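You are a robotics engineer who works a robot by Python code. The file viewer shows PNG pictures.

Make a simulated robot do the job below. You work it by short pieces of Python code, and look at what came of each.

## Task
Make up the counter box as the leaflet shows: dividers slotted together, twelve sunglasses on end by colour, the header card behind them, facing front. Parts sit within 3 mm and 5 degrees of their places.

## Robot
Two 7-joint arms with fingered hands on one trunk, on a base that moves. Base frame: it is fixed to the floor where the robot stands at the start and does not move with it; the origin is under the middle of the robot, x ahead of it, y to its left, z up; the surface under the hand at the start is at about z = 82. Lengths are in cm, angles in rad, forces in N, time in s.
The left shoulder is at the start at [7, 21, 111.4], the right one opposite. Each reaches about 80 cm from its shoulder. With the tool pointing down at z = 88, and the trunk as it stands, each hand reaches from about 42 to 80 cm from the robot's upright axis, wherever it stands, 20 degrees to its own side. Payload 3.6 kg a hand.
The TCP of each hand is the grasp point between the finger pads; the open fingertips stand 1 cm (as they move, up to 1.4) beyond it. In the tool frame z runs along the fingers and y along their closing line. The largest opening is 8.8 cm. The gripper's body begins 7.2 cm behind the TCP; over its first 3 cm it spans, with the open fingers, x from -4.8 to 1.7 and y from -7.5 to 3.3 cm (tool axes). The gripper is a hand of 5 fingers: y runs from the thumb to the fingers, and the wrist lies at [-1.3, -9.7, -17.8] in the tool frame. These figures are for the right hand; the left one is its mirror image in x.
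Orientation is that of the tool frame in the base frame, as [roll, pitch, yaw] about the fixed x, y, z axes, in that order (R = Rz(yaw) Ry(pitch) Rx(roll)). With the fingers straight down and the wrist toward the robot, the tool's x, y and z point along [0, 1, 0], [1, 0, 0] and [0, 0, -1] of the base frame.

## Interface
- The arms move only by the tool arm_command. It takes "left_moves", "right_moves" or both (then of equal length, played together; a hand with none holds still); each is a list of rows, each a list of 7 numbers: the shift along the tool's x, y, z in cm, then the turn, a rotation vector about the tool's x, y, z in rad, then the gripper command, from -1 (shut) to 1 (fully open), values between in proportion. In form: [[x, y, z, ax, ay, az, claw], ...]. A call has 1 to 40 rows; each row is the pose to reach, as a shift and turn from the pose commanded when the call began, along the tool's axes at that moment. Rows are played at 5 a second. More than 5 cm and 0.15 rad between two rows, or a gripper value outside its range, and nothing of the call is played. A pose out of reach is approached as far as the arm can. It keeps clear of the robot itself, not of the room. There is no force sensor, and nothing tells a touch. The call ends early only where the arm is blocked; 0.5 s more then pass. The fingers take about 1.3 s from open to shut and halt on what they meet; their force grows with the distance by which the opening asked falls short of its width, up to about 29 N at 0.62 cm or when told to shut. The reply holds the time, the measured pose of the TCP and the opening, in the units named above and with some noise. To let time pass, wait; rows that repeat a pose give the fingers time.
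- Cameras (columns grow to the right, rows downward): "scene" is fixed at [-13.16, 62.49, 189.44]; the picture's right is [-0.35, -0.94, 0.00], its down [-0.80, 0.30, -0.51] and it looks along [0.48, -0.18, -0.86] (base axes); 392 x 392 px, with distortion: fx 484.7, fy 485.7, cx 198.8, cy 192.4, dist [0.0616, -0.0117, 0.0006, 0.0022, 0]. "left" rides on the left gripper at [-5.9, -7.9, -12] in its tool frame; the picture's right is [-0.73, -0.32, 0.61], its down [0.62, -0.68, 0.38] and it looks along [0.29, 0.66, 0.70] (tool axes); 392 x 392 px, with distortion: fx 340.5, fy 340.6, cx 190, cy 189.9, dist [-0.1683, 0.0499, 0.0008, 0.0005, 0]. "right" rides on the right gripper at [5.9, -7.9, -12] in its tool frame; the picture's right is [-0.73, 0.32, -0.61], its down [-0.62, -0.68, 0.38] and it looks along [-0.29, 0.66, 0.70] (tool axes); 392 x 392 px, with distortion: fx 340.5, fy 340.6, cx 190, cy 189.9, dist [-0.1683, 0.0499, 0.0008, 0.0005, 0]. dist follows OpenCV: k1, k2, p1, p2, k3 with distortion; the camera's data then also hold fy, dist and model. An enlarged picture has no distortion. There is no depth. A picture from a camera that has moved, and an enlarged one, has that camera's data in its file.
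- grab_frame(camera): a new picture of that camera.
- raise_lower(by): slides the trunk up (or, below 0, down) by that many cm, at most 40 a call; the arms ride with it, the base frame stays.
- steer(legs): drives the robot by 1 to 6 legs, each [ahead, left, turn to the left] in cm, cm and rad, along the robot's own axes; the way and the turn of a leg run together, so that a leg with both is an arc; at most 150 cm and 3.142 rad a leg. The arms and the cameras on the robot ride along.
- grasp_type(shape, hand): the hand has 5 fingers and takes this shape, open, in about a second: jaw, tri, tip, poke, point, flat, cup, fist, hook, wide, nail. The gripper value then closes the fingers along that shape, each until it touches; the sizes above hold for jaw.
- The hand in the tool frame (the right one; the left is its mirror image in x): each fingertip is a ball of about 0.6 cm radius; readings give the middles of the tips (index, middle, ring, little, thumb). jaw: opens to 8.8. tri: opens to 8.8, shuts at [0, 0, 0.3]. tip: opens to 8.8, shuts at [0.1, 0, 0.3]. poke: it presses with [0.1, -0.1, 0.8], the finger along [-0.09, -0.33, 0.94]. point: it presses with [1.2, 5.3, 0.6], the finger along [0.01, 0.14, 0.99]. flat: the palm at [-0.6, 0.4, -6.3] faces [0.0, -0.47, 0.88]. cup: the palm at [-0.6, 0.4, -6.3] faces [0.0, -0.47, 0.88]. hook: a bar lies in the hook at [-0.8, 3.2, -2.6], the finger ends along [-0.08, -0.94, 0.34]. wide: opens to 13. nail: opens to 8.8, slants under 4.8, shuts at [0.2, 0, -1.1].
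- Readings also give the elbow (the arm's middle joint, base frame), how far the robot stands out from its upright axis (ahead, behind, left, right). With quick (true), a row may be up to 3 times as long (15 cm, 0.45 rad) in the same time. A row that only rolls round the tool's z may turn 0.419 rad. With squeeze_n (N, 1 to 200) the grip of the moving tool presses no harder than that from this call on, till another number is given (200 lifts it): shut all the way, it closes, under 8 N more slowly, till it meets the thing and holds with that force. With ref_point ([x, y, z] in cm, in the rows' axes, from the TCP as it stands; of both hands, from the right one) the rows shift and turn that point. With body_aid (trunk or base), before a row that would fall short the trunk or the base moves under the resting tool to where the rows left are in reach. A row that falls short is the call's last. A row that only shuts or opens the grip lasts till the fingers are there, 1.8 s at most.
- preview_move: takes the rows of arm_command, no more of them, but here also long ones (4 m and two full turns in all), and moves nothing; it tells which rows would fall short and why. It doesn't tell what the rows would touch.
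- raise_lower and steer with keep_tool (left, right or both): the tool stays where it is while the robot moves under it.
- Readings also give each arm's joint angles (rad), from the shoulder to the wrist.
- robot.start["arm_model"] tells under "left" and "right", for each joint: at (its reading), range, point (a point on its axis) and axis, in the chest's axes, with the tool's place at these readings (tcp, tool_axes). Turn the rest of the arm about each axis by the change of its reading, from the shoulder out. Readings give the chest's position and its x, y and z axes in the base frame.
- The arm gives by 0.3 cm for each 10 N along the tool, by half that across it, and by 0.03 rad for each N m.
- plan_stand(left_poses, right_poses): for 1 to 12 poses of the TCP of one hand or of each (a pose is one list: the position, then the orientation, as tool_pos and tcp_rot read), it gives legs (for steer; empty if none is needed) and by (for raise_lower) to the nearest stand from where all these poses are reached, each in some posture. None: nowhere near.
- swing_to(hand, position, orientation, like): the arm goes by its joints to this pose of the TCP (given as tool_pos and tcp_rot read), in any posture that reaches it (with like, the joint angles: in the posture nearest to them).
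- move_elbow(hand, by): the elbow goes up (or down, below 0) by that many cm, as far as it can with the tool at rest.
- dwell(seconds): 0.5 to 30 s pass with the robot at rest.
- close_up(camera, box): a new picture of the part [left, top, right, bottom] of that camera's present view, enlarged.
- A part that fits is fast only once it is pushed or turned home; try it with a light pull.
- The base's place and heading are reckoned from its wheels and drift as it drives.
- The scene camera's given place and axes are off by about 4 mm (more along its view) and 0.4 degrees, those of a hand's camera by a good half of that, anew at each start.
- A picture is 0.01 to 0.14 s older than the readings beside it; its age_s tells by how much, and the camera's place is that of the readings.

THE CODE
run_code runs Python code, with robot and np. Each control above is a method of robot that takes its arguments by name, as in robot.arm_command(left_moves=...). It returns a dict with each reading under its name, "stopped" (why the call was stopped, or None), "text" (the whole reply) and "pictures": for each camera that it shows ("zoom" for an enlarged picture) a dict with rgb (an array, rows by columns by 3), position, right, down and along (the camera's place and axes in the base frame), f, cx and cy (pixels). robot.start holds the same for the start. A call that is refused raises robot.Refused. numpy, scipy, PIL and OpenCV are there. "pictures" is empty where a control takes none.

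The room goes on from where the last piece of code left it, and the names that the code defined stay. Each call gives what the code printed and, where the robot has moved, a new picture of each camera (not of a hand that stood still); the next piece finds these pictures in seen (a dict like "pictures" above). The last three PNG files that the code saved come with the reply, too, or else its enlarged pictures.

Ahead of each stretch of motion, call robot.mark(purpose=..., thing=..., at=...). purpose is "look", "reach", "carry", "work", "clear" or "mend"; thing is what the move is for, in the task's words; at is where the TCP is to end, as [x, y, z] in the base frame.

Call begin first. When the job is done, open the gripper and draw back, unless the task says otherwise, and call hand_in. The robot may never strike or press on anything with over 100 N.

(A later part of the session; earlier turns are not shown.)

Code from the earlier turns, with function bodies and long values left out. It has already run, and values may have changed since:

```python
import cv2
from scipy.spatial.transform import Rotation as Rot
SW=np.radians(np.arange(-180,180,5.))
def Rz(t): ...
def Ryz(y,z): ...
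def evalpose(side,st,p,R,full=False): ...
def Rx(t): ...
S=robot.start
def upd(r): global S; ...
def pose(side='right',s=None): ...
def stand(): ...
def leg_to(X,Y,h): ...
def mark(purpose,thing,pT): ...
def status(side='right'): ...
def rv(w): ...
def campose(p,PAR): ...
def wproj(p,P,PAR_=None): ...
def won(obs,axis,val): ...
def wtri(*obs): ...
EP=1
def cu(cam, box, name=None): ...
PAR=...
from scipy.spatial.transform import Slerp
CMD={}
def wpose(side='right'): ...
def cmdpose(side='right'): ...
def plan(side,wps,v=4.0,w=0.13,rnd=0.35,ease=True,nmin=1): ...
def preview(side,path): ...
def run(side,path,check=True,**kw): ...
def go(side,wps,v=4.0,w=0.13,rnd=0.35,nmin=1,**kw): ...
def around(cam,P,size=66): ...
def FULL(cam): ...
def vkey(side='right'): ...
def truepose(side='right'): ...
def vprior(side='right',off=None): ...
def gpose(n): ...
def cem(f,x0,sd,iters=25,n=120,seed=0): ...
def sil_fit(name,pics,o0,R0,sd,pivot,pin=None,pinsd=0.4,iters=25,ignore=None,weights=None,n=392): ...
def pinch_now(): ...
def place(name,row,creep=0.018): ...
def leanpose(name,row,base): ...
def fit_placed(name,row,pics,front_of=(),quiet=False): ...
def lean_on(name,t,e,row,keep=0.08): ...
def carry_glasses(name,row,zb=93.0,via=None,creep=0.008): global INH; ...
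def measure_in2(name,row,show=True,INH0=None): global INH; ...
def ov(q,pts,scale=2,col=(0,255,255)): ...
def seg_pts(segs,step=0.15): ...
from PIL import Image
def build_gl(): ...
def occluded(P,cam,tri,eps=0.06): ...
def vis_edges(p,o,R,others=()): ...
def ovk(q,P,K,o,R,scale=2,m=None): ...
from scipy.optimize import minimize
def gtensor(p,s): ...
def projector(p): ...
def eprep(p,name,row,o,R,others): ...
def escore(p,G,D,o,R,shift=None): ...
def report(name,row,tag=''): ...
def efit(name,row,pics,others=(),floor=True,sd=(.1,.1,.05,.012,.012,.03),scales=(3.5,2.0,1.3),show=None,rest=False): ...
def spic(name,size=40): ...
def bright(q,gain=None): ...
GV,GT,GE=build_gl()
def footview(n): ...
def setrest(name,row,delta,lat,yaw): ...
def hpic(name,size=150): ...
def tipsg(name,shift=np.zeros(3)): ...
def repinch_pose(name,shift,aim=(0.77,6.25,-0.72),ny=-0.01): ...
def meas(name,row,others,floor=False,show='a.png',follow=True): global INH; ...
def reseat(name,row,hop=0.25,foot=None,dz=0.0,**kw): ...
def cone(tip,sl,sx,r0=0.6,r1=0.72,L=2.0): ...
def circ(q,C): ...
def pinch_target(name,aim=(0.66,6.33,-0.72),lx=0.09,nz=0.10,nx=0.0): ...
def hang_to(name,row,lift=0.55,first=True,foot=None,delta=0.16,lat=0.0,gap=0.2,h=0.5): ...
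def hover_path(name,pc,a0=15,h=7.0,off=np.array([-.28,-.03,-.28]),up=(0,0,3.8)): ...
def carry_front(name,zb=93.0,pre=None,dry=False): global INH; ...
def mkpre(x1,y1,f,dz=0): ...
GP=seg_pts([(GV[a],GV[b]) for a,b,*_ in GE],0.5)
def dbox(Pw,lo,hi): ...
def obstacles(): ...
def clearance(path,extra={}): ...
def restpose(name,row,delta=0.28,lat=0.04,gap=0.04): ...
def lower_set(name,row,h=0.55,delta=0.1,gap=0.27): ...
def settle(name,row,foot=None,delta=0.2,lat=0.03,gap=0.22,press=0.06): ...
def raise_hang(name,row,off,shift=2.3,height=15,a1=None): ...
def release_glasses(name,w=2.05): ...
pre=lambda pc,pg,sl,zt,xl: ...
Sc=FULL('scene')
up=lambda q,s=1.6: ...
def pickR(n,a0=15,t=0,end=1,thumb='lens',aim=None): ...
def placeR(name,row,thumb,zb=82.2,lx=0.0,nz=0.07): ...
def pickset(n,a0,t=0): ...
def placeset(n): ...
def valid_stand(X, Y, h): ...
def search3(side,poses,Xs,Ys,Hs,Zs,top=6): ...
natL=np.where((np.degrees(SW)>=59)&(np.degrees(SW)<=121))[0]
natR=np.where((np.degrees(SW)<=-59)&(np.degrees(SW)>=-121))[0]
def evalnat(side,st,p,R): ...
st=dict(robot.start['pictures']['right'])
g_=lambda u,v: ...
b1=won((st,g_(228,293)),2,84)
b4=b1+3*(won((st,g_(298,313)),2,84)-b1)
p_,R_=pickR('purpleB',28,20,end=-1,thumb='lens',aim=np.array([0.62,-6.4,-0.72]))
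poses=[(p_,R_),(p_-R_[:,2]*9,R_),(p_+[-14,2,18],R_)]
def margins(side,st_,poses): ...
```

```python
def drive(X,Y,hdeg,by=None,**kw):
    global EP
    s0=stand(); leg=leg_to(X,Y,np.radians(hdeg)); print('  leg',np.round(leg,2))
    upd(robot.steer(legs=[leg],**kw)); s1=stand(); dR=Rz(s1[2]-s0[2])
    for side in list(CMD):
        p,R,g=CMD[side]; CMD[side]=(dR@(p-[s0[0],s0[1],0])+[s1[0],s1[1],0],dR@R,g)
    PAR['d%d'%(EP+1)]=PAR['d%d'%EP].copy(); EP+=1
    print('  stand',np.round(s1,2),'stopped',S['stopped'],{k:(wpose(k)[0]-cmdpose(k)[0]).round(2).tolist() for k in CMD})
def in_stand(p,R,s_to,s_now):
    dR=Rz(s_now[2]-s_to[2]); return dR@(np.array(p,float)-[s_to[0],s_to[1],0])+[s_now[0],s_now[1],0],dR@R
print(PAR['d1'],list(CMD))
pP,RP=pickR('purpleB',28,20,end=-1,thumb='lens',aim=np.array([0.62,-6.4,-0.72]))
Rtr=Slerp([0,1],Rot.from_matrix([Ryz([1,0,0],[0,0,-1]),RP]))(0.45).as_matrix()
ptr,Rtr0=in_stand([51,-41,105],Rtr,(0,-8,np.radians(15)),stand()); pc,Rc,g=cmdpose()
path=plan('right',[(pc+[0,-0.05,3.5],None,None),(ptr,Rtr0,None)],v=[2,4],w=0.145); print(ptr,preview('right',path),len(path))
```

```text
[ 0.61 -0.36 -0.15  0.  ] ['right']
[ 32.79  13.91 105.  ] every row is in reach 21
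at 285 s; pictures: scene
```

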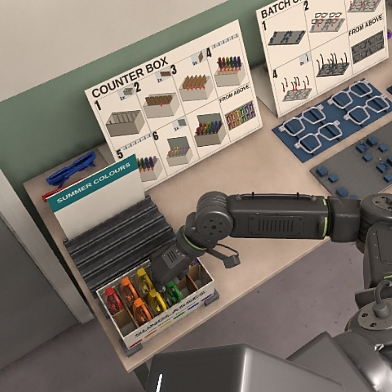

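```python
mark('reach','purple sunglasses',pP); run('right',path)
FRONT=['orange1','yellow2','green2']
for i,n in enumerate(FRONT): efit(n,'front',[spic(n)],others=FRONT[max(0,i-1):i])
drive(0,-8,15); status()
```

```text
t 289.9 rows 21 at [32.54, 13.83, 104.49] err [-0.24, -0.08, -0.51] rot [0.004, -0.003, 0.002] w 2.11 q [0.36, 1.81, -0.91, 2.22, 0.62, -0.83, 2.05]
orange1  foot [0.33 0.02 0.  ] top [-0.6   0.07  0.02] centre [-0.16  0.03 -0.06] |0.17| turn [-0.2 -4.   1.2] tot 4.2 gap 0.12 score 0.64
yellow2  foot [0.23 0.09 0.  ] top [-0.56  0.09  0.02] centre [-0.19  0.08 -0.05] |0.21| turn [-0.  -3.4  0.8] tot 3.5 gap 0.12 score 0.63
green2   foot [ 0.1  -0.09  0.  ] top [-0.51 -0.01  0.02] centre [-0.23 -0.06 -0.03] |0.24| turn [-0.3 -2.6  1.1] tot 2.8 gap 0.12 score 0.57
  leg [ -0.79 -67.44   0.26]
  stand [ -0.3   -7.25   0.25 132.36] stopped None {'right': [-0.51, 0.62, -0.47]}
t 293.6 right T [ 49.11 -39.96 104.68] y [0.798, -0.601, -0.048] z [0.135, 0.255, -0.957] w 2.11 q [ 0.36  1.81 -0.91  2.22  0.62 -0.83  2.05] E [ 19. -55. 138.] stand [ -0.3   -7.25   0.25 132.36]
at 294 s; pictures: scene, right, left, 1416_zoom.png, 1417_zoom.png, 1418_zoom.png
```

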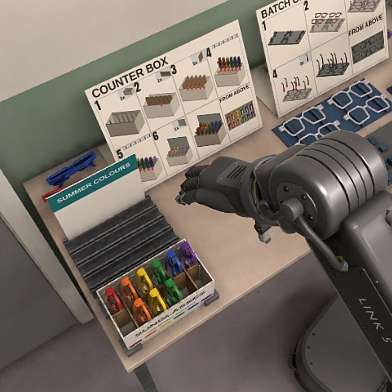

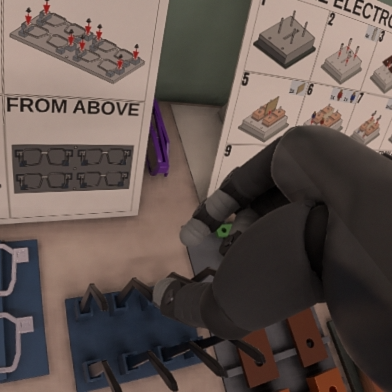

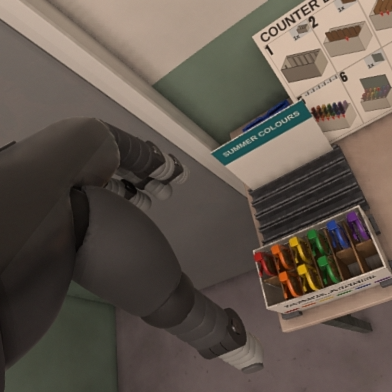

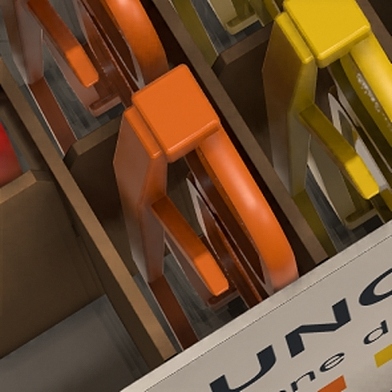

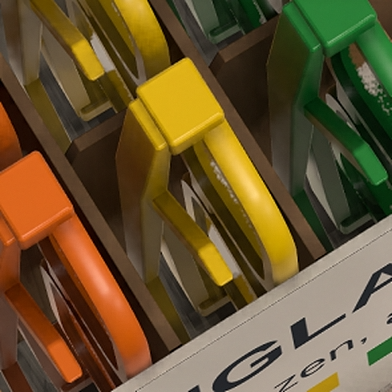

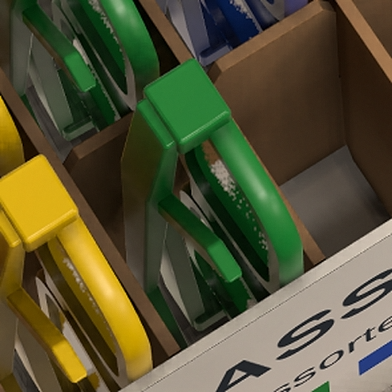

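```python
def recmd(side,err,rerr=(0,0,0)):
    p,R=pose(side); g=CMD[side][2] if side in CMD else None; CMD[side]=(p-np.array(err),rv(-np.array(rerr,float))@R,g)
recmd('right',[-0.21,-0.14,-0.51],[0.004,-0.003,0.002])
def drive(X,Y,hdeg,**kw):
    global EP
    s0=stand(); leg=leg_to(X,Y,np.radians(hdeg)); print('  leg',np.round(leg,2))
    err={k:(pose(k)[0]-CMD[k][0],Rot.from_matrix(pose(k)[1]@CMD[k][1].T).as_rotvec()) for k in CMD}
    upd(robot.steer(legs=[leg],**kw)); s1=stand(); dR=Rz(s1[2]-s0[2])
    for k in CMD: recmd(k,dR@err[k][0],dR@err[k][1])
    PAR['d%d'%(EP+1)]=PAR['d%d'%EP].copy(); EP+=1
    print('  stand',np.round(s1,2),'stopped',S['stopped'])
pa=cu('right',[120,90,220,190]); pb=cu('right',[110,150,220,260]); pcx=cu('right',[60,250,200,390])
Image.fromarray(np.hstack([up(bright(pa),1.6),up(bright(pb),1.6),up(bright(pcx),1.6)])).save('a.png'); print(campose(pa,PAR)[0])
```

```text
[ 45.79 -34.1  118.05]
at 294 s; pictures: a.png
```

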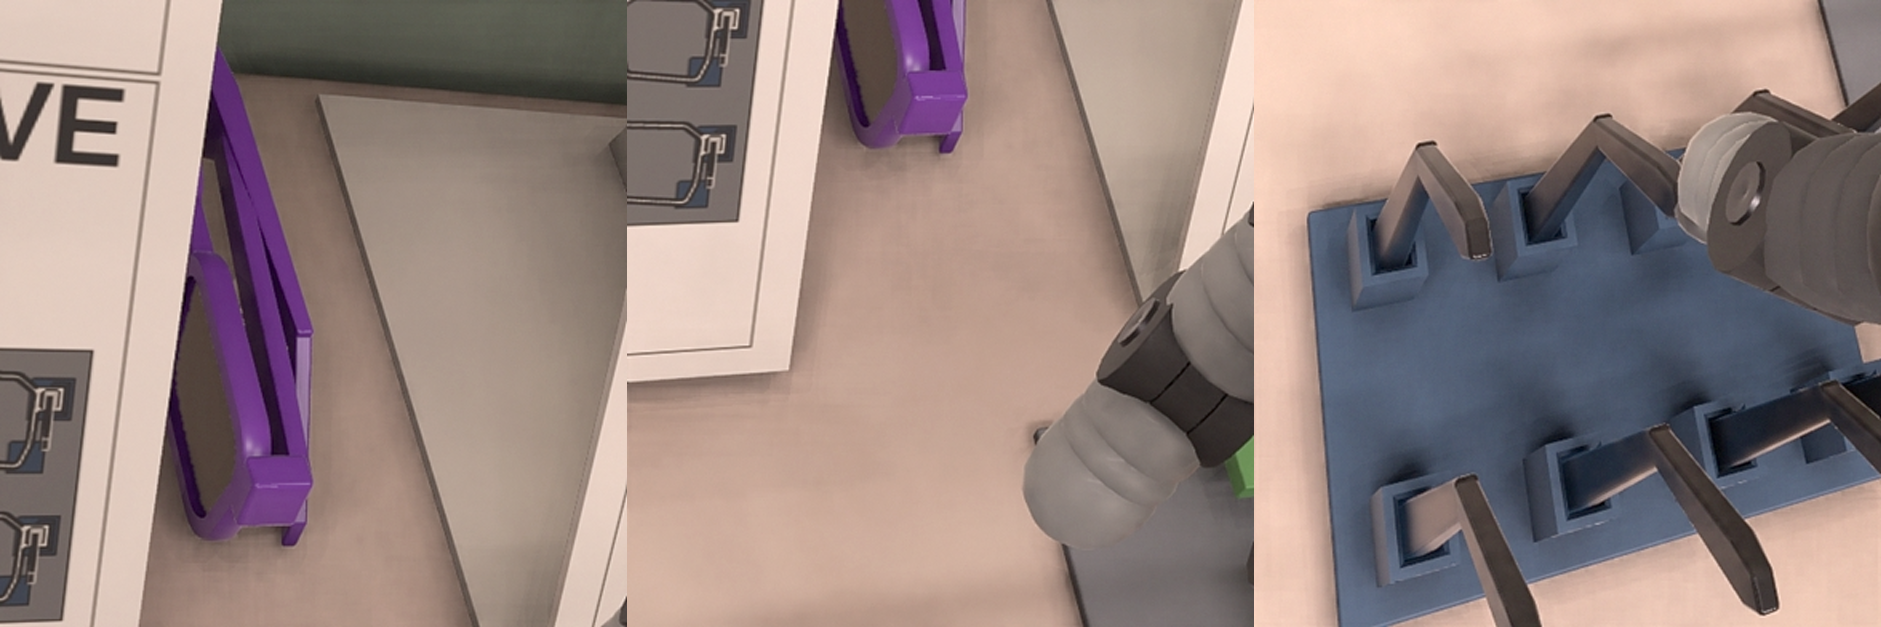

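```python
s_=1.6
A=lambda u,v:(pa,((u+.5)/s_-.5,(v+.5)/s_-.5)); B=lambda u,v:(pb,((u-627+.5)/s_-.5,(v+.5)/s_-.5)); Cc=lambda u,v:(pcx,((u-1254+.5)/s_-.5,(v+.5)/s_-.5))
BR2=won(B(789,370),2,82.1); print('L2 BR',BR2.round(2),'L2 bottom',won(B(628,383),2,82.1).round(2))
print('edge up',won(A(222,1),1,BR2[1]).round(2),won(B(837,1),1,BR2[1]).round(2))
print('plate3',won(A(320,96),2,82.2).round(2),won(A(478,620),2,82.2).round(2),'wall',won(A(240,73),2,81.9).round(2))
print('block near L',won(A(254,486),2,85.86).round(2),'R',won(A(310,484),2,85.86).round(2))
t1=won(Cc(1393,243),2,84); print('t1',t1.round(1),'bend',won(Cc(1426,146),1,t1[1]).round(1),'tip',won(Cc(1480,255),1,t1[1]).round(1))
t2=won(Cc(1585,480),2,84); print('row2',t2.round(1),'bend',won(Cc(1660,430),1,t2[1]).round(1),'tip',won(Cc(1770,610),1,t2[1]).round(1))
nl=won(A(254,486),2,85.86); PAR['purpleB']=np.array([nl[0]+6.95,nl[1],85.86,0,0,-np.pi/2])
def tfit(name,pics,masks=None,sd=(.25,.25,.04),show='a.png',scales=(3.5,2.0,1.3),free_z=0.0):
    """pose of a pair standing on the table"""
    x0=PAR[name].copy(); sd=np.r_[sd,max(free_z,1e-3)]; Rt0=rv(x0[3:]); 
    def pose_(x): return x0[:3]+[x[0],x[1],x[3]],Rz(x[2])@Rt0
    x=np.zeros(4)
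    for k,s in enumerate(scales):
        o,R=pose_(x); Ds=[]
        for i,p in enumerate(pics):
            D=eprep(p,name,None,o,R,())
            if masks and masks[i] is not None:
                uv=np.clip(np.round(wproj(p,D[0]@R.T+o)).astype(int),0,391); ok=masks[i][uv[:,1],uv[:,0]]; D=tuple(d[ok] for d in D)
            Ds.append(D)
        Gs=[gtensor(p,s) for p in pics]
        def cost(x):
            o,R=pose_(x); return 0.0006*((x/sd)**2).sum()-sum(escore(p,G,D,o,R) for p,G,D in zip(pics,Gs,Ds))
        if k==0: x,c=cem(cost,x,sd,14)
        r=minimize(lambda u:cost(u*sd),x/sd,method='BFGS',options=dict(eps=0.02,maxiter=40)); x=r.x*sd; c=r.fun
    o,R=pose_(x); PAR[name]=np.concatenate([o,Rot.from_matrix(R).as_rotvec()]); print(' ',name,PAR[name].round(3).tolist(),'score %.2f'%(-c/len(pics)))
    if show: Image.fromarray(np.hstack([ovk(bright(p),D[0],D[3],o,R,1.6) for p,D in zip(pics,Ds)])).save(show)
m=np.ones((392,392),np.uint8); cv2.fillConvexPoly(m,np.array([[0,0],[142,0],[92,391],[0,391]]),0)
tfit('purpleB',[pa],[m>0])
```

```text
L2 BR [ 63.17 -46.05  82.1 ] L2 bottom [ 63.14 -42.6   82.1 ]
edge up [ 70.83 -46.05  95.28] [ 67.51 -46.05  89.44]
plate3 [ 82.12 -54.9   82.2 ] [ 66.49 -54.91  82.2 ] wall [ 83.01 -53.02  81.9 ]
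block near L [ 67.64 -48.76  85.86] R [ 67.68 -49.96  85.86]
t1 [ 52.8 -38.2  84. ] bend [ 53.2 -38.2  90.5] tip [ 50.2 -38.2  94.8]
row2 [ 47.  -41.8  84. ] bend [ 47.2 -41.8  90.7] tip [ 44.2 -41.8  94.9]
  purpleB [74.579, -48.811, 85.86, -0.0, -0.0, -1.575] score 0.56
at 294 s; pictures: a.png
```

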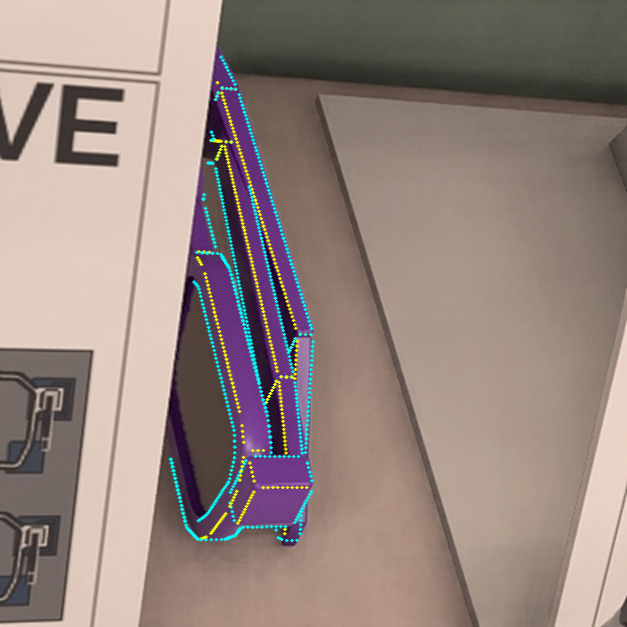

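```python
AIMB=np.array([0.62,-6.4,-0.72]); pP,RP=pickR('purpleB',30,17,end=-1,thumb='lens',aim=AIMB); dirP=pickR('purpleB',30,0,end=-1,thumb='lens',aim=AIMB)[1][:,2]
off=wpose()[0]-cmdpose()[0]; pc,Rc,g=cmdpose(); sl=Slerp([0,1],Rot.from_matrix([Rc,RP])); ph=pP-off-dirP*5
path=plan('right',[([59.5,-47.2,100],sl(0.75).as_matrix(),None),(ph,RP,None)],v=[3,2.2],w=0.13)
print(preview('right',path+[(pP-off,RP,g)]),len(path)); mark('reach','purple sunglasses',pP); run('right',path)
o,R=gpose('purpleB'); pa=around('right',o+R@[0.5,-4.5,-1.5],130); pb=around('scene',pP,30)
Image.fromarray(np.hstack([up(bright(pa)),up(pb)])).save('a.png')
```

```text
every row is in reach 12
t 297.1 rows 12 at [65.54, -49.31, 89.76] err [-0.16, 0.03, -0.44] rot [0.002, -0.001, -0.001] w 2.11 q [0.5, 1.07, -0.84, 1.16, 0.62, -0.83, 2.25]
at 297 s; pictures: scene, right, a.png
```

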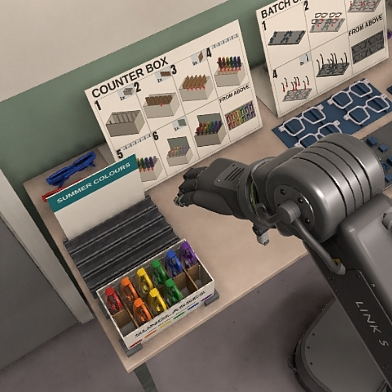

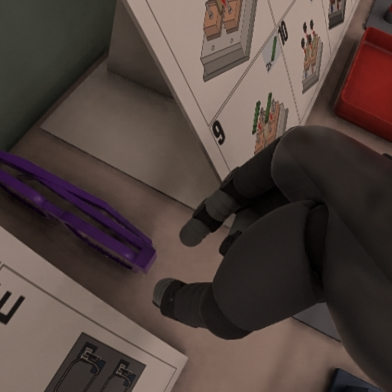

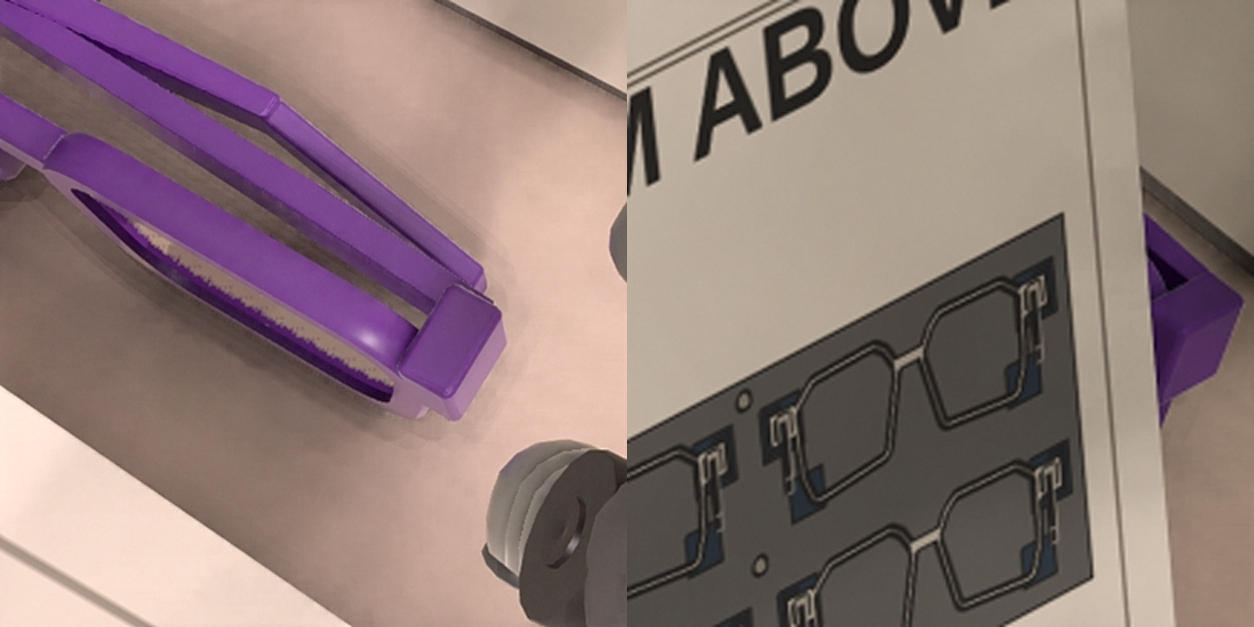

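```python
PAR[vkey()]=vprior(); pa=around('right',gpose('purpleB')[0]+gpose('purpleB')[1]@[0.5,-4.5,-1.5],130); pa2=cu('right',[0,130,110,240])
tfit('purpleB',[pa,pa2],free_z=0.15,sd=(.3,.3,.03)); tipsg('purpleB')
Rf=FULL('right'); print('board corner',won((Rf,(186,357)),2,82.1).round(2))
```

```text
purpleB [74.684, -49.007, 85.679, 0.0, 0.0, -1.57] score 0.43
  tips [[1.85, -8.78, 3.69], [-1.32, -9.3, 4.59]] normal in tool [0.005, 0.957, -0.291] long in tool [0.866, 0.141, 0.48]
board corner [ 63.43 -46.39  82.1 ]
at 297 s; pictures: a.png
```

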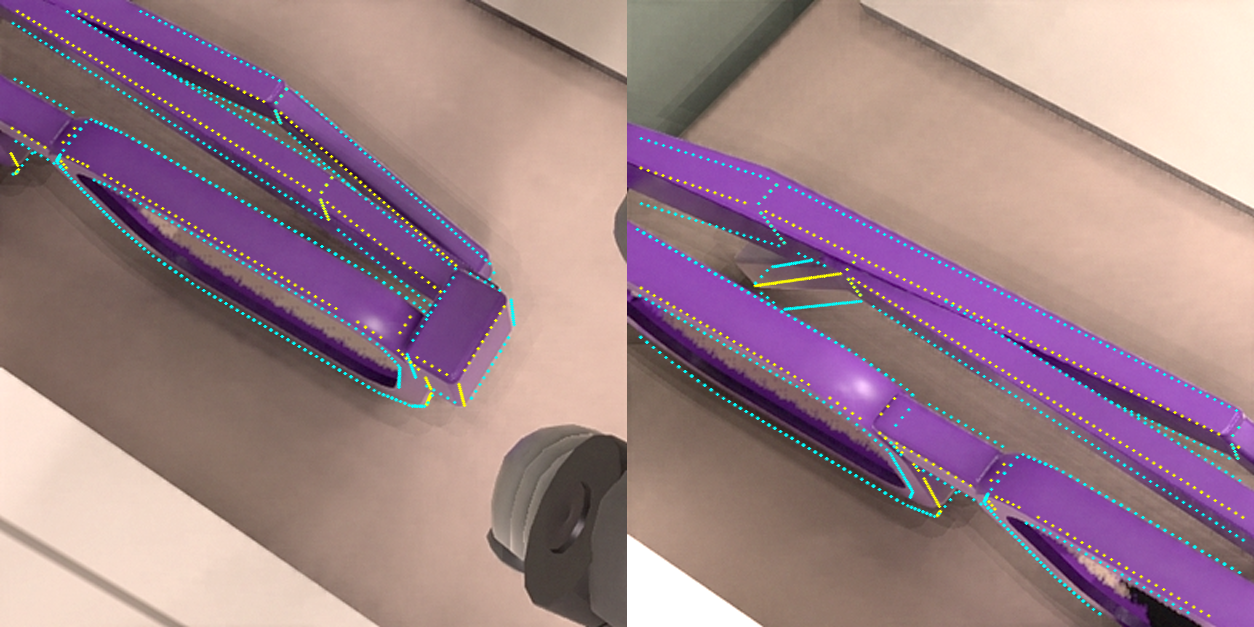

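```python
def to_aim(name,aim):
    pt,Rt=truepose(); mid=np.array(S['right_fingertips'])[[0,4]].mean(0)@Rt.T+pt; o,R=gpose(name); return o+R@np.array(aim)-mid
d=to_aim('purpleB',[0.58,-6.42,-0.65]); pc,Rc,g=cmdpose(); print(d)
go('right',[(pc+d*np.array([0.5,0.9,0.5]),None,None),(pc+d,None,None)],v=[1.5,1.0])
PAR[vkey()]=vprior(); o,R=gpose('purpleB'); pa=around('right',o+R@[0.5,-5,-1.0],150); pa2=around('right',o+R@[0.5,0,-1.0],130)
tfit('purpleB',[pa,pa2],free_z=0.12,sd=(.15,.15,.02)); tipsg('purpleB')
pb=around('scene',pP+[-1,0,2],36); Image.fromarray(up(pb)).save('b.png')
```

```text
[ 2.62 -0.31 -4.79]
t 298.8 rows 6 at [68.19, -49.63, 85.1] err [-0.13, 0.02, -0.31] rot [0.002, -0.001, -0.001] w 2.14 q [0.62, 0.85, -0.85, 0.75, 0.63, -0.68, 2.07]
  purpleB [74.778, -48.945, 85.441, -0.0, -0.0, -1.587] score 0.45
  tips [[2.33, -6.21, -0.86], [-0.82, -6.79, 0.04]] normal in tool [-0.01, 0.954, -0.299] long in tool [0.866, 0.158, 0.475]
at 299 s; pictures: scene, right, a.png, b.png
```

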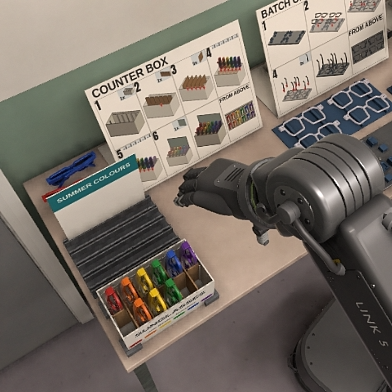

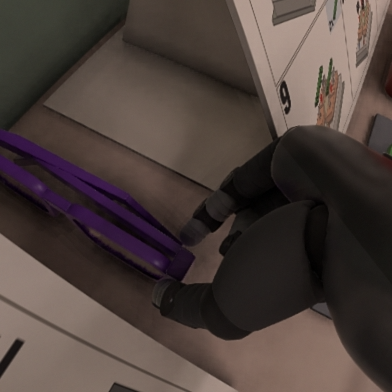

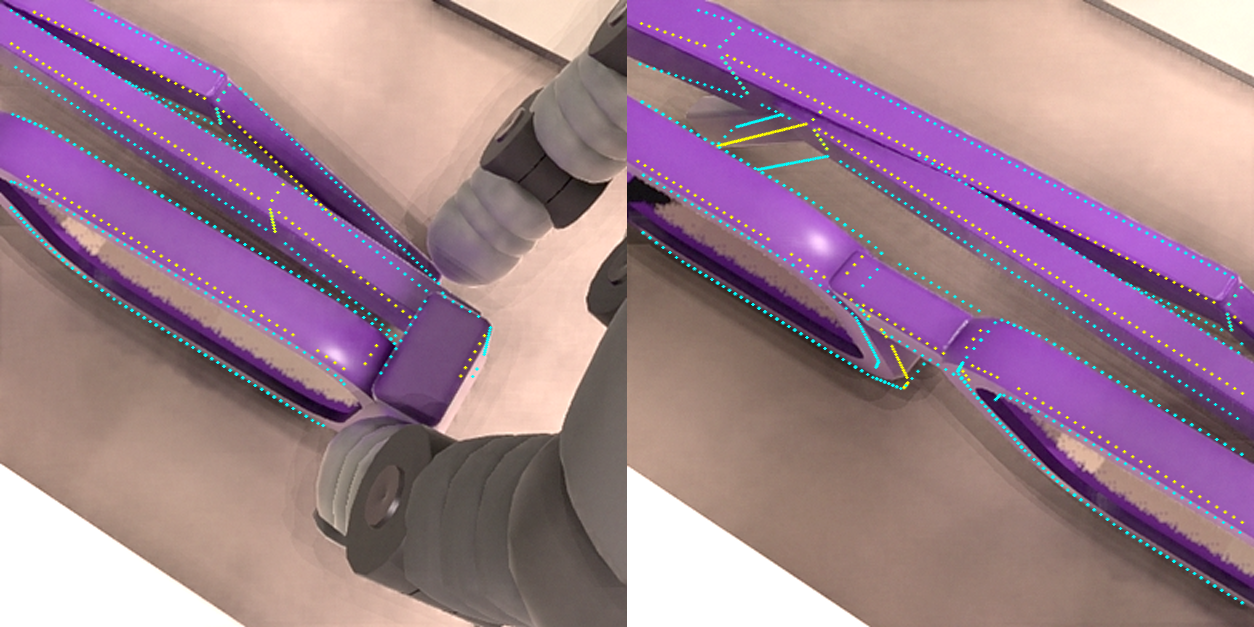

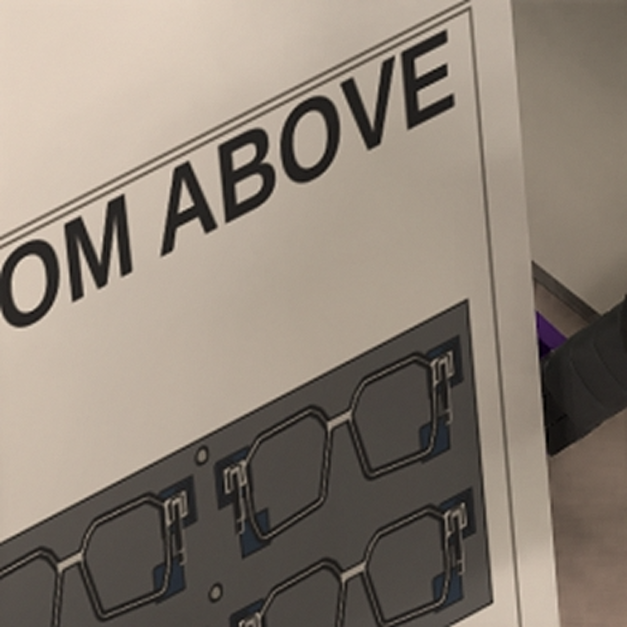

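```python
pc,Rc,g=cmdpose(); o,R=gpose('purpleB'); R2=Rc@Rx(np.radians(-7)); p2=pc+R@np.array([-0.08,0.04,-0.12])
run('right',[(p2,R2,g),(p2,R2,-1)],squeeze_n=24)
mark('carry','purple sunglasses',[35,16,85.4])
go('right',[(p2+[0,-0.2,2.5],None,None)],v=[1.0])
PAR[vkey()]=vprior(); PAR['purpleB'][:3]+=np.array([-0.1,-0.15,2.75])
o,R=gpose('purpleB'); pa=around('right',o+R@[0.5,-4,-1.0],160)
Image.fromarray(ovk(bright(pa),*[vis_edges(pa,o,R)[i] for i in (0,2)],o,R)).save('a.png')
```

```text
t 299.8 rows 2 at [68.3, -49.51, 84.97] err [-0.05, 0.06, -0.32] rot [0.003, -0.004, -0.001] w 1.68 q [0.63, 0.82, -0.88, 0.76, 0.43, -0.77, 2.25]
t 301.1 rows 4 at [68.41, -49.83, 87.39] err [0.05, -0.05, -0.4] rot [0.003, -0.003, -0.001] w 1.36 q [0.64, 0.9, -0.91, 0.89, 0.47, -0.83, 2.27]
at 301 s; pictures: scene, right, a.png
```

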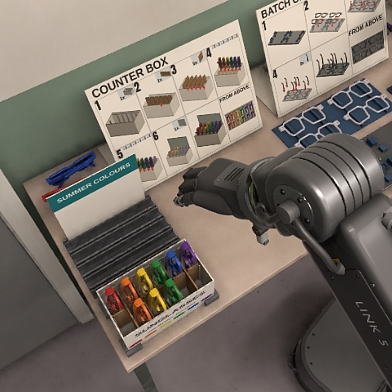

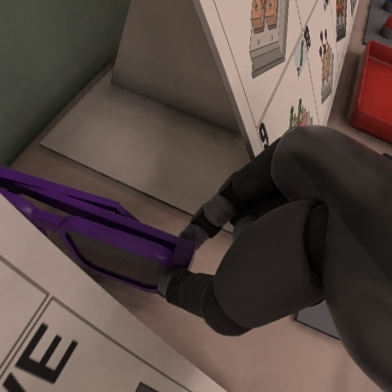

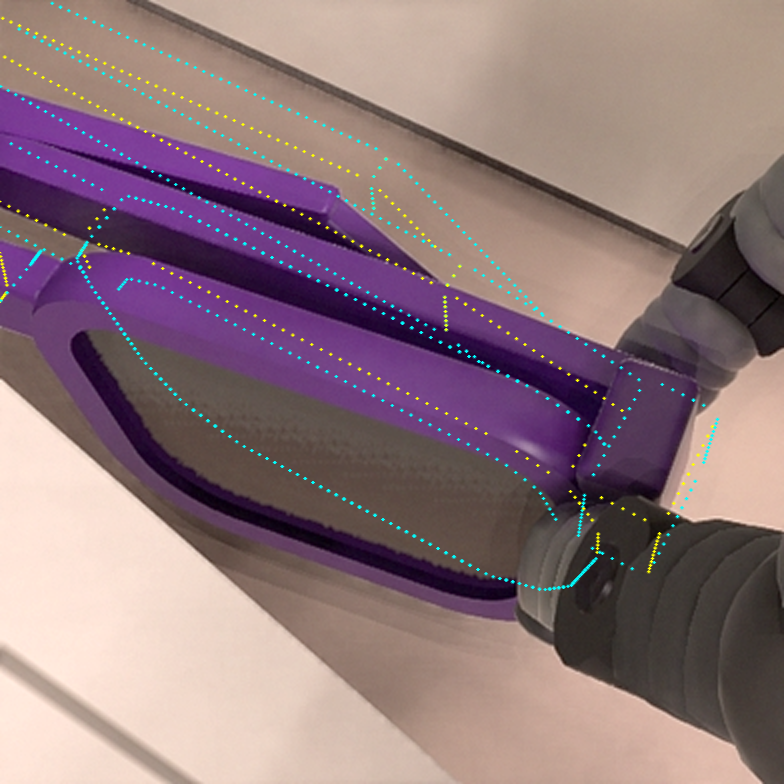

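```python
def gfit(name,pics,piv,sd,masks=None,show='a.png',scales=(8,5,3,1.6),o0=None,R0=None,reg=0.0006):
    if o0 is None: o0,R0=gpose(name)
    sd=np.array(sd); piv=np.array(piv)
    def pose_(x): R=rv(x[3:])@R0; return o0+R0@piv+x[:3]-R@piv,R
    x=np.zeros(6)
    for k,s in enumerate(scales):
        o,R=pose_(x); Ds=[]
        for i,p in enumerate(pics):
            D=eprep(p,name,None,o,R,())
            if masks and masks[i] is not None:
                uv=np.clip(np.round(wproj(p,D[0]@R.T+o)).astype(int),0,391); ok=masks[i][uv[:,1],uv[:,0]]; D=tuple(d[ok] for d in D)
            Ds.append(D)
        Gs=[gtensor(p,s) for p in pics]
        def cost(x):
            o,R=pose_(x); return reg*((x/sd)**2).sum()-sum(escore(p,G,D,o,R) for p,G,D in zip(pics,Gs,Ds))
        if k<=1: x,c=cem(cost,x,sd/(1+2*k),14)
        r=minimize(lambda u:cost(u*sd),x/sd,method='BFGS',options=dict(eps=0.01,maxiter=50)); x=r.x*sd; c=r.fun
    o,R=pose_(x); PAR[name]=np.concatenate([o,Rot.from_matrix(R).as_rotvec()]); print(' ',name,o.round(2),'normal',R[:,0].round(3),'long',R[:,1].round(3),'score %.2f'%(-c/len(pics)))
    if show: Image.fromarray(np.hstack([ovk(bright(p),D[0],D[3],o,R,1.6) for p,D in zip(pics,Ds)])).save(show)
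    return -c/len(pics)
pa=cu('right',[0,130,210,340]); pin,Rt=pinch_now(); o,R=gpose('purpleB')
R0=rv([0.2,0.05,0.05])@R
s=sil_fit('purpleB',[pa],pin-R0@AIMB,R0,[.2,.2,.2,.12,.1,.1],AIMB,pin,pinsd=0.5,iters=28); print(s); o,R=gpose('purpleB'); print(R.round(2))
gfit('purpleB',[pa],AIMB,[.15,.15,.15,.05,.04,.04],scales=(4,2.5,1.5)); tipsg('purpleB')
o,R=gpose('purpleB'); W=GV@R.T+o; print(W.min(0),W.max(0))
```

```text
[0.03]
[[ 0.35  0.93 -0.09]
 [ 0.35 -0.04  0.93]
 [ 0.87 -0.36 -0.34]]
  purpleB [ 63.36 -49.16  89.95] normal [0.21 0.33 0.92] long [ 0.98 -0.05 -0.21] score 0.22
  tips [[-2.11, 5.61, -0.85], [-0.98, 5.08, 1.13]] normal in tool [0.644, -0.447, -0.621] long in tool [0.741, 0.159, 0.653]
[ 56.55 -53.21  88.5 ] [ 70.46 -48.43  94.65]
at 301 s; pictures: a.png
```

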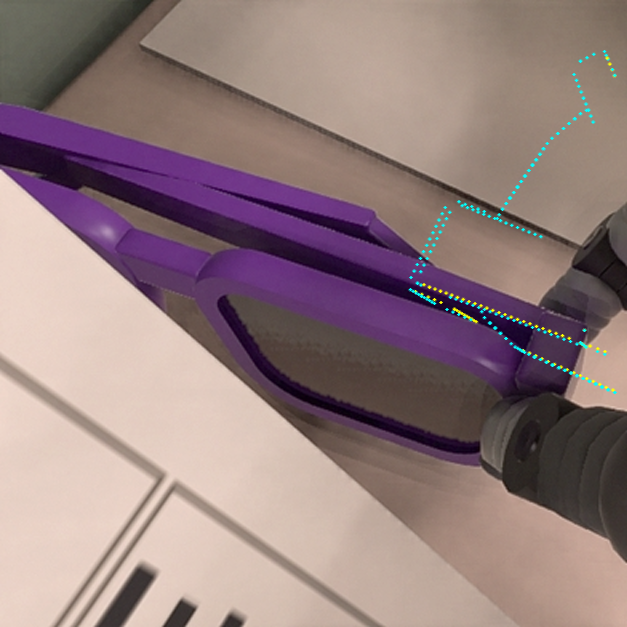

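```python
from scipy.optimize import least_squares
def lmfit(name,pic,lm,scale,o0,R0,pin=None,aim=None):
    Pg=np.array([l[0] for l in lm],float); uv=(np.array([l[1] for l in lm],float)+.5)/scale-.5
    def res(x):
        R=rv(x[3:])@R0; o=o0+x[:3]; r=(wproj(pic,Pg@R.T+o)-uv).ravel()/2
        return np.r_[r,((o+R@aim-pin)/0.4 if pin is not None else [])]
    r=least_squares(res,np.zeros(6)); R=rv(r.x[3:])@R0; PAR[name]=np.concatenate([o0+r.x[:3],Rot.from_matrix(R).as_rotvec()]); print('  rms',np.sqrt(np.mean(r.fun**2)).round(2))
lm=[((1.23,-6.21,0),(541,310)),((1.23,-6.97,0),(586,322)),((0,-6.21,0),(514,388)),((2.39,-2.7,-0.48),(372,209)),((0,-0.55,-0.3),(197,282)),((0,0.55,-0.3),(116,258)),((0.58,0.6,-0.3),(131,230)),((0.58,-0.6,-0.3),(212,255)),((0,-1.97,-4.04),(280,402)),((0,-5.25,-4.03),(462,464))]
R0=Rz(-np.pi/2); lmfit('purpleB',pa,lm,1.6,pin-R0@AIMB,R0,pin,AIMB)
m=np.ones((392,392),np.uint8); cv2.fillConvexPoly(m,np.array([[0,102],[330,391],[0,391]]),0)
gfit('purpleB',[pa],AIMB,[.15,.15,.15,.05,.04,.04],masks=[m>0],scales=(3,2,1.3)); tipsg('purpleB')
o,R=gpose('purpleB'); W=GV@R.T+o; print(W.min(0),W.max(0),'up',R[:,2])
```

```text
rms 1.75
  purpleB [ 74.77 -48.32  88.01] normal [ 0.14 -0.99 -0.09] long [ 0.99  0.14 -0.01] score 0.58
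  tips [[1.76, -6.65, -0.81], [-0.56, -6.66, -0.52]] normal in tool [0.08, 0.997, -0.025] long in tool [0.849, -0.055, 0.525]
[ 67.83 -51.18  83.71] [ 81.84 -47.18  88.19] up [ 0.03 -0.09  1.  ]
at 301 s; pictures: a.png
```

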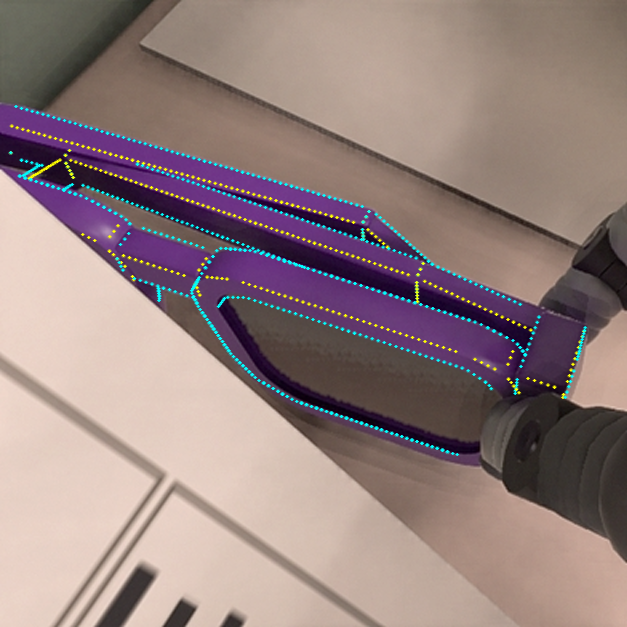

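```python
pt,Rt=truepose(); o,R=gpose('purpleB'); INH=(Rt.T@(o-pt),Rt.T@R); pc,Rc,g=cmdpose()
oD=np.array([36.0,22.0,85.86]); RD=np.eye(3); Rsd=RD@INH[1].T; psd=oD-Rsd@INH[0]; print(psd,Rsd.round(2))
ptr,Rtr=in_stand(psd+[-2,0,18],Rsd,(-8.2,58.8,0),stand()); print(ptr)
R1=Rz(-np.pi/2)@INH[1].T; sl=Slerp([0,1],Rot.from_matrix([R1,Rtr]))
path=plan('right',[(pc+[-0.8,-0.6,4.5],R1,None),(np.array([61.5,-49.8,101.5]),None,None),(np.array([56.5,-47.5,103.5]),sl(0.2).as_matrix(),None),(ptr,Rtr,None)],v=[1.6,3,3,3],w=0.13)
print(preview('right',path),len(path))
for p_,R_,_ in path:
    W=(GP@INH[1].T+INH[0])@R_.T+p_; ahead=(63+0.557*(W[:,2]-82)-W[:,0])*0.874
    dL=np.hypot(np.minimum(np.abs(ahead),99),np.maximum(-46.3-W[:,1],0)).min()
    print(p_.round(1),'board %.1f'%dL,'zmin %.1f'%W[:,2].min())
margins('right',(-8.2,58.8,0,132.4),[(psd,Rsd),(psd+[-2,0,18],Rsd)])
```

```text
[36.6  15.27 85.39] [[ 0.08  1.   -0.02]
 [ 0.85 -0.06  0.52]
 [ 0.52 -0.06 -0.85]]
[ 51.97 -38.7  103.39]
every row is in reach 22
[ 68.3 -49.8  88.3] board 3.2 zmin 84.5
[ 68.  -50.   89.8] board 3.2 zmin 86.0
[ 67.7 -50.2  91.4] board 3.3 zmin 87.7
[ 66.9 -50.3  93.3] board 3.4 zmin 89.7
[ 65.2 -50.2  95.8] board 3.2 zmin 92.2
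[ 63.6 -50.   98.3] board 3.1 zmin 94.7
[ 61.9 -49.8 100.7] board 2.8 zmin 97.1
[ 60.2 -49.2 102. ] board 1.0 zmin 98.4
[ 58.4 -48.4 102.7] board 1.7 zmin 99.1
[ 56.8 -47.6 103.4] board 3.5 zmin 99.7
[ 56.1 -46.8 103.5] board 4.7 zmin 99.9
[ 55.7 -46.  103.5] board 5.6 zmin 99.9
[ 55.3 -45.2 103.5] board 6.8 zmin 99.9
[ 54.9 -44.4 103.5] board 8.0 zmin 99.9
[ 54.5 -43.6 103.5] board 9.4 zmin 99.8
[ 54.1 -42.8 103.4] board 10.9 zmin 99.8
[ 53.7 -42.1 103.4] board 12.5 zmin 99.8
[ 53.3 -41.3 103.4] board 14.2 zmin 99.8
[ 52.9 -40.5 103.4] board 15.9 zmin 99.8
[ 52.5 -39.7 103.4] board 16.4 zmin 99.8
[ 52.1 -39.  103.4] board 16.9 zmin 99.8
[ 52.  -38.7 103.4] board 17.0 zmin 99.8
    [(-120, -0.04), (-105, 0.41), (-90, 0.77), (-75, 0.64), (-60, 0.5)] [ 0.13  1.03 -0.52  1.13  2.09 -0.64 -0.54] [  3.  12. 116.]
    [(-120, -1.98), (-105, -0.05), (-90, 0.54), (-75, 0.45), (-60, 0.25)] [-0.61  1.31  0.39  1.69  1.89 -0.77 -0.02] [ -3.   8. 125.]
at 301 s; pictures: scene
```

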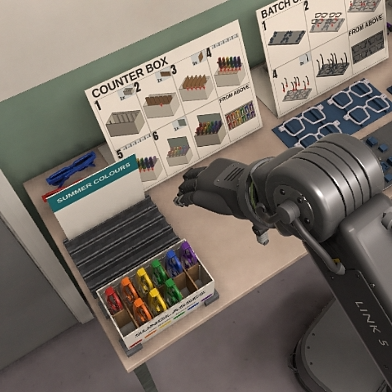

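```python
path=plan('right',[(pc+[-0.8,-0.6,4.5],R1,None),(np.array([63.0,-50.0,100]),None,None),(np.array([58.0,-49.3,103.3]),sl(0.03).as_matrix(),None),(ptr,Rtr,None)],v=[1.6,3,3,3],w=0.135)
dl=[]
for p_,R_,_ in path:
    W=(GP@INH[1].T+INH[0])@R_.T+p_; ahead=(63+0.557*(W[:,2]-82)-W[:,0])*0.874; dl.append(np.hypot(ahead,np.maximum(-46.3-W[:,1],0)).min())
print(np.round(dl,1),preview('right',path)); assert min(dl)>2
run('right',path)
PAR[vkey()]=vprior(); pt,Rt=truepose(); PAR['purpleB']=np.concatenate([pt+Rt@INH[0],Rot.from_matrix(Rt@INH[1]).as_rotvec()])
pa=cu('right',[0,130,210,340]); gfit('purpleB',[pa],AIMB,[.1,.1,.1,.04,.06,.04],scales=(6,3,2,1.3)); tipsg('purpleB')
```

```text
[ 3.2  3.2  3.3  3.4  3.3  3.2  2.9  2.2  2.4  2.7  3.3  4.1  5.2  6.3  7.7  9.1 10.6 12.3 14.  15.8 16.3 16.9 17. ] every row is in reach
t 306.3 rows 23 at [52.0, -38.68, 102.91] err [0.03, 0.02, -0.47] rot [0.004, 0.001, 0.001] w 0.02 q [-0.45, 1.94, -0.42, 1.71, 0.34, 0.42, 1.97]
  purpleB [ 50.05 -32.22 104.1 ] normal [ 0.97  0.21 -0.15] long [-0.21  0.98  0.03] score 0.24
  tips [[-0.55, -6.46, -0.38], [1.0, -7.35, -0.75]] normal in tool [-0.03, 0.996, 0.085] long in tool [0.865, -0.016, 0.502]
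at 306 s; pictures: scene, right, a.png
```

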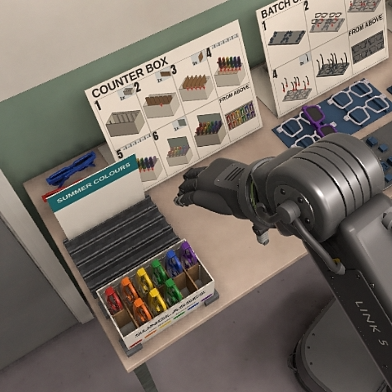

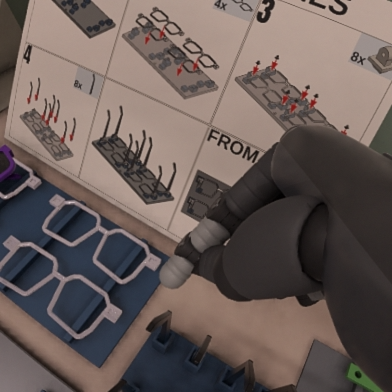

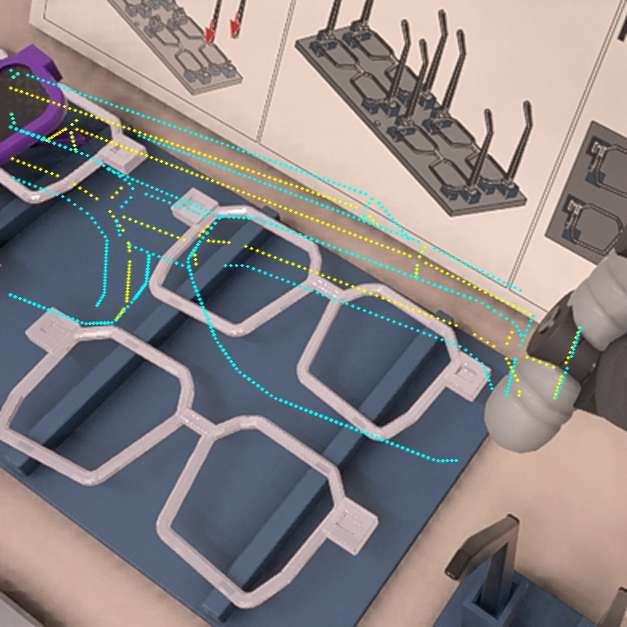

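```python
pa=cu('scene',[285,85,355,155]); pb=cu('scene',[265,65,392,192]); pr=cu('right',[0,120,90,210]); pl=FULL('left')
Image.fromarray(np.hstack([up(pa,2),up(pb,2)])).save('a.png'); Image.fromarray(np.hstack([up(bright(pr)),up(pl)])).save('b.png'); print(S['text'][-900:])
```

```text
hape: jaw
left_fingertips: [[-0.5, 4.89, 0.13], [0.88, 4.97, 0.3], [2.36, 5.02, -0.03], [3.61, 4.79, -1.57], [-0.01, -5.01, 0.17]]
left_joint angles: [0.89, 1.995, -0.288, 1.906, 1.958, -1.421, 0.192]
left_elbow: [-21.52, 37.23, 141.72]
right_tool_pos: [58.51, -25.92, 103.06]
right_tcp_rot: [-3.068, -0.553, 1.953]
right_width: 0.02
right_shape: tip
right_fingertips: [[0.44, -0.95, -0.19], [-0.77, -0.1, -4.5], [-2.12, -0.59, -5.09], [-3.04, -0.57, -5.59], [-0.56, 0.58, -0.19]]
right_joint angles: [-0.449, 1.937, -0.421, 1.707, 0.335, 0.417, 1.972]
right_elbow: [36.18, -45.0, 140.03]
right joints allow a turn about the tool's z of: [0.873, -0.873]
trunk travel left (down, up): [-86.0, 8.0]
robot x, y, heading: [1.3, -7.08, 0.477]
stands out: [45.9, 26.7, 56.1, 58.9]
chest position: [1.19, -6.4, 132.3]
chest axes: [[0.8894, 0.4571, -0.0011], [-0.4571, 0.8894, 0.0001], [0.0011, 0.0004, 1.0]]
at 306 s; pictures: a.png, b.png
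```

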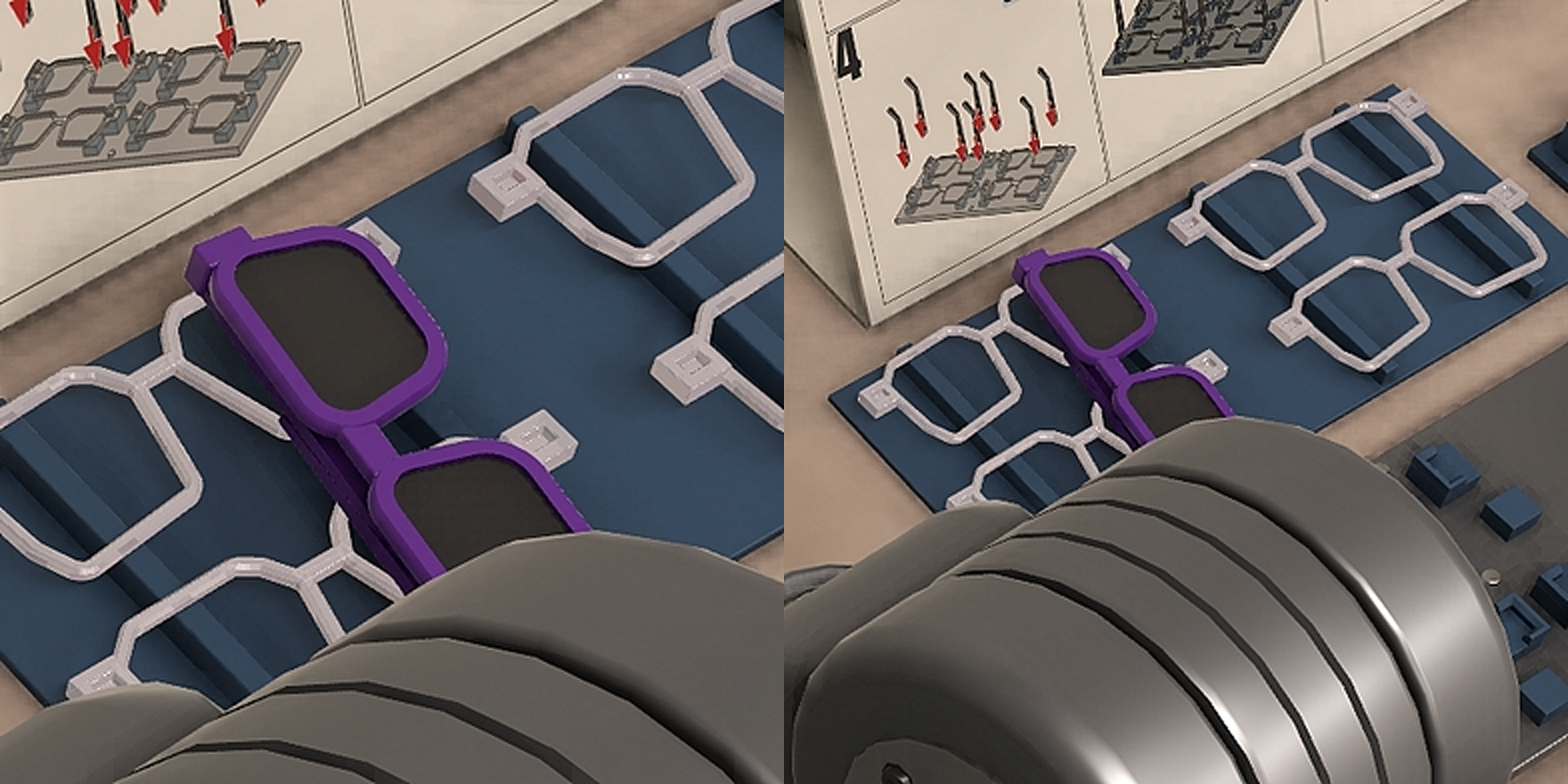

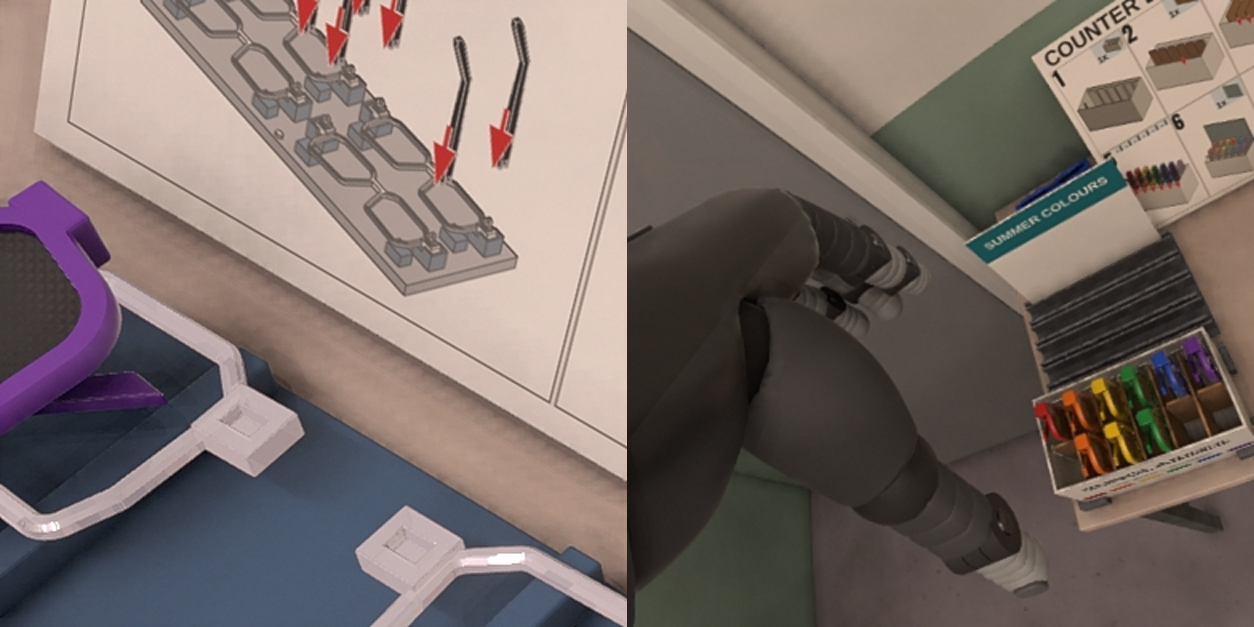

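```python
before=Sc['rgb'].astype(float); now=FULL('scene')['rgb'].astype(float)
crop=lambda im:cv2.resize(im[70:160,268:392].astype(np.uint8),None,fx=5,fy=5,interpolation=cv2.INTER_CUBIC)
Image.fromarray(np.hstack([crop(before),crop(now),crop(0.5*before+0.5*now)])).save('b.png')
A=lambda u,v:(pa,((u+.5)/2-.5,(v+.5)/2-.5)); B=lambda u,v:(pr,((u+.5)/1.6-.5,(v+.5)/1.6-.5))
print('far block corner',wtri(A(240,226),B(88,217)), wtri(A(196,244),B(42,183)))
print(won(A(240,226),2,85.6),won(A(196,244),2,85.6),won(A(360,452),2,85.6))
```

```text
far block corner (array([ 60.04, -10.69,  86.15]), [0.084, 0.084]) (array([60.15, -9.39, 86.18]), [0.069, 0.069])
[ 60.25 -11.06  85.6 ] [60.4  -9.78 85.6 ] [53.16 -8.87 85.6 ]
at 306 s; pictures: b.png
```

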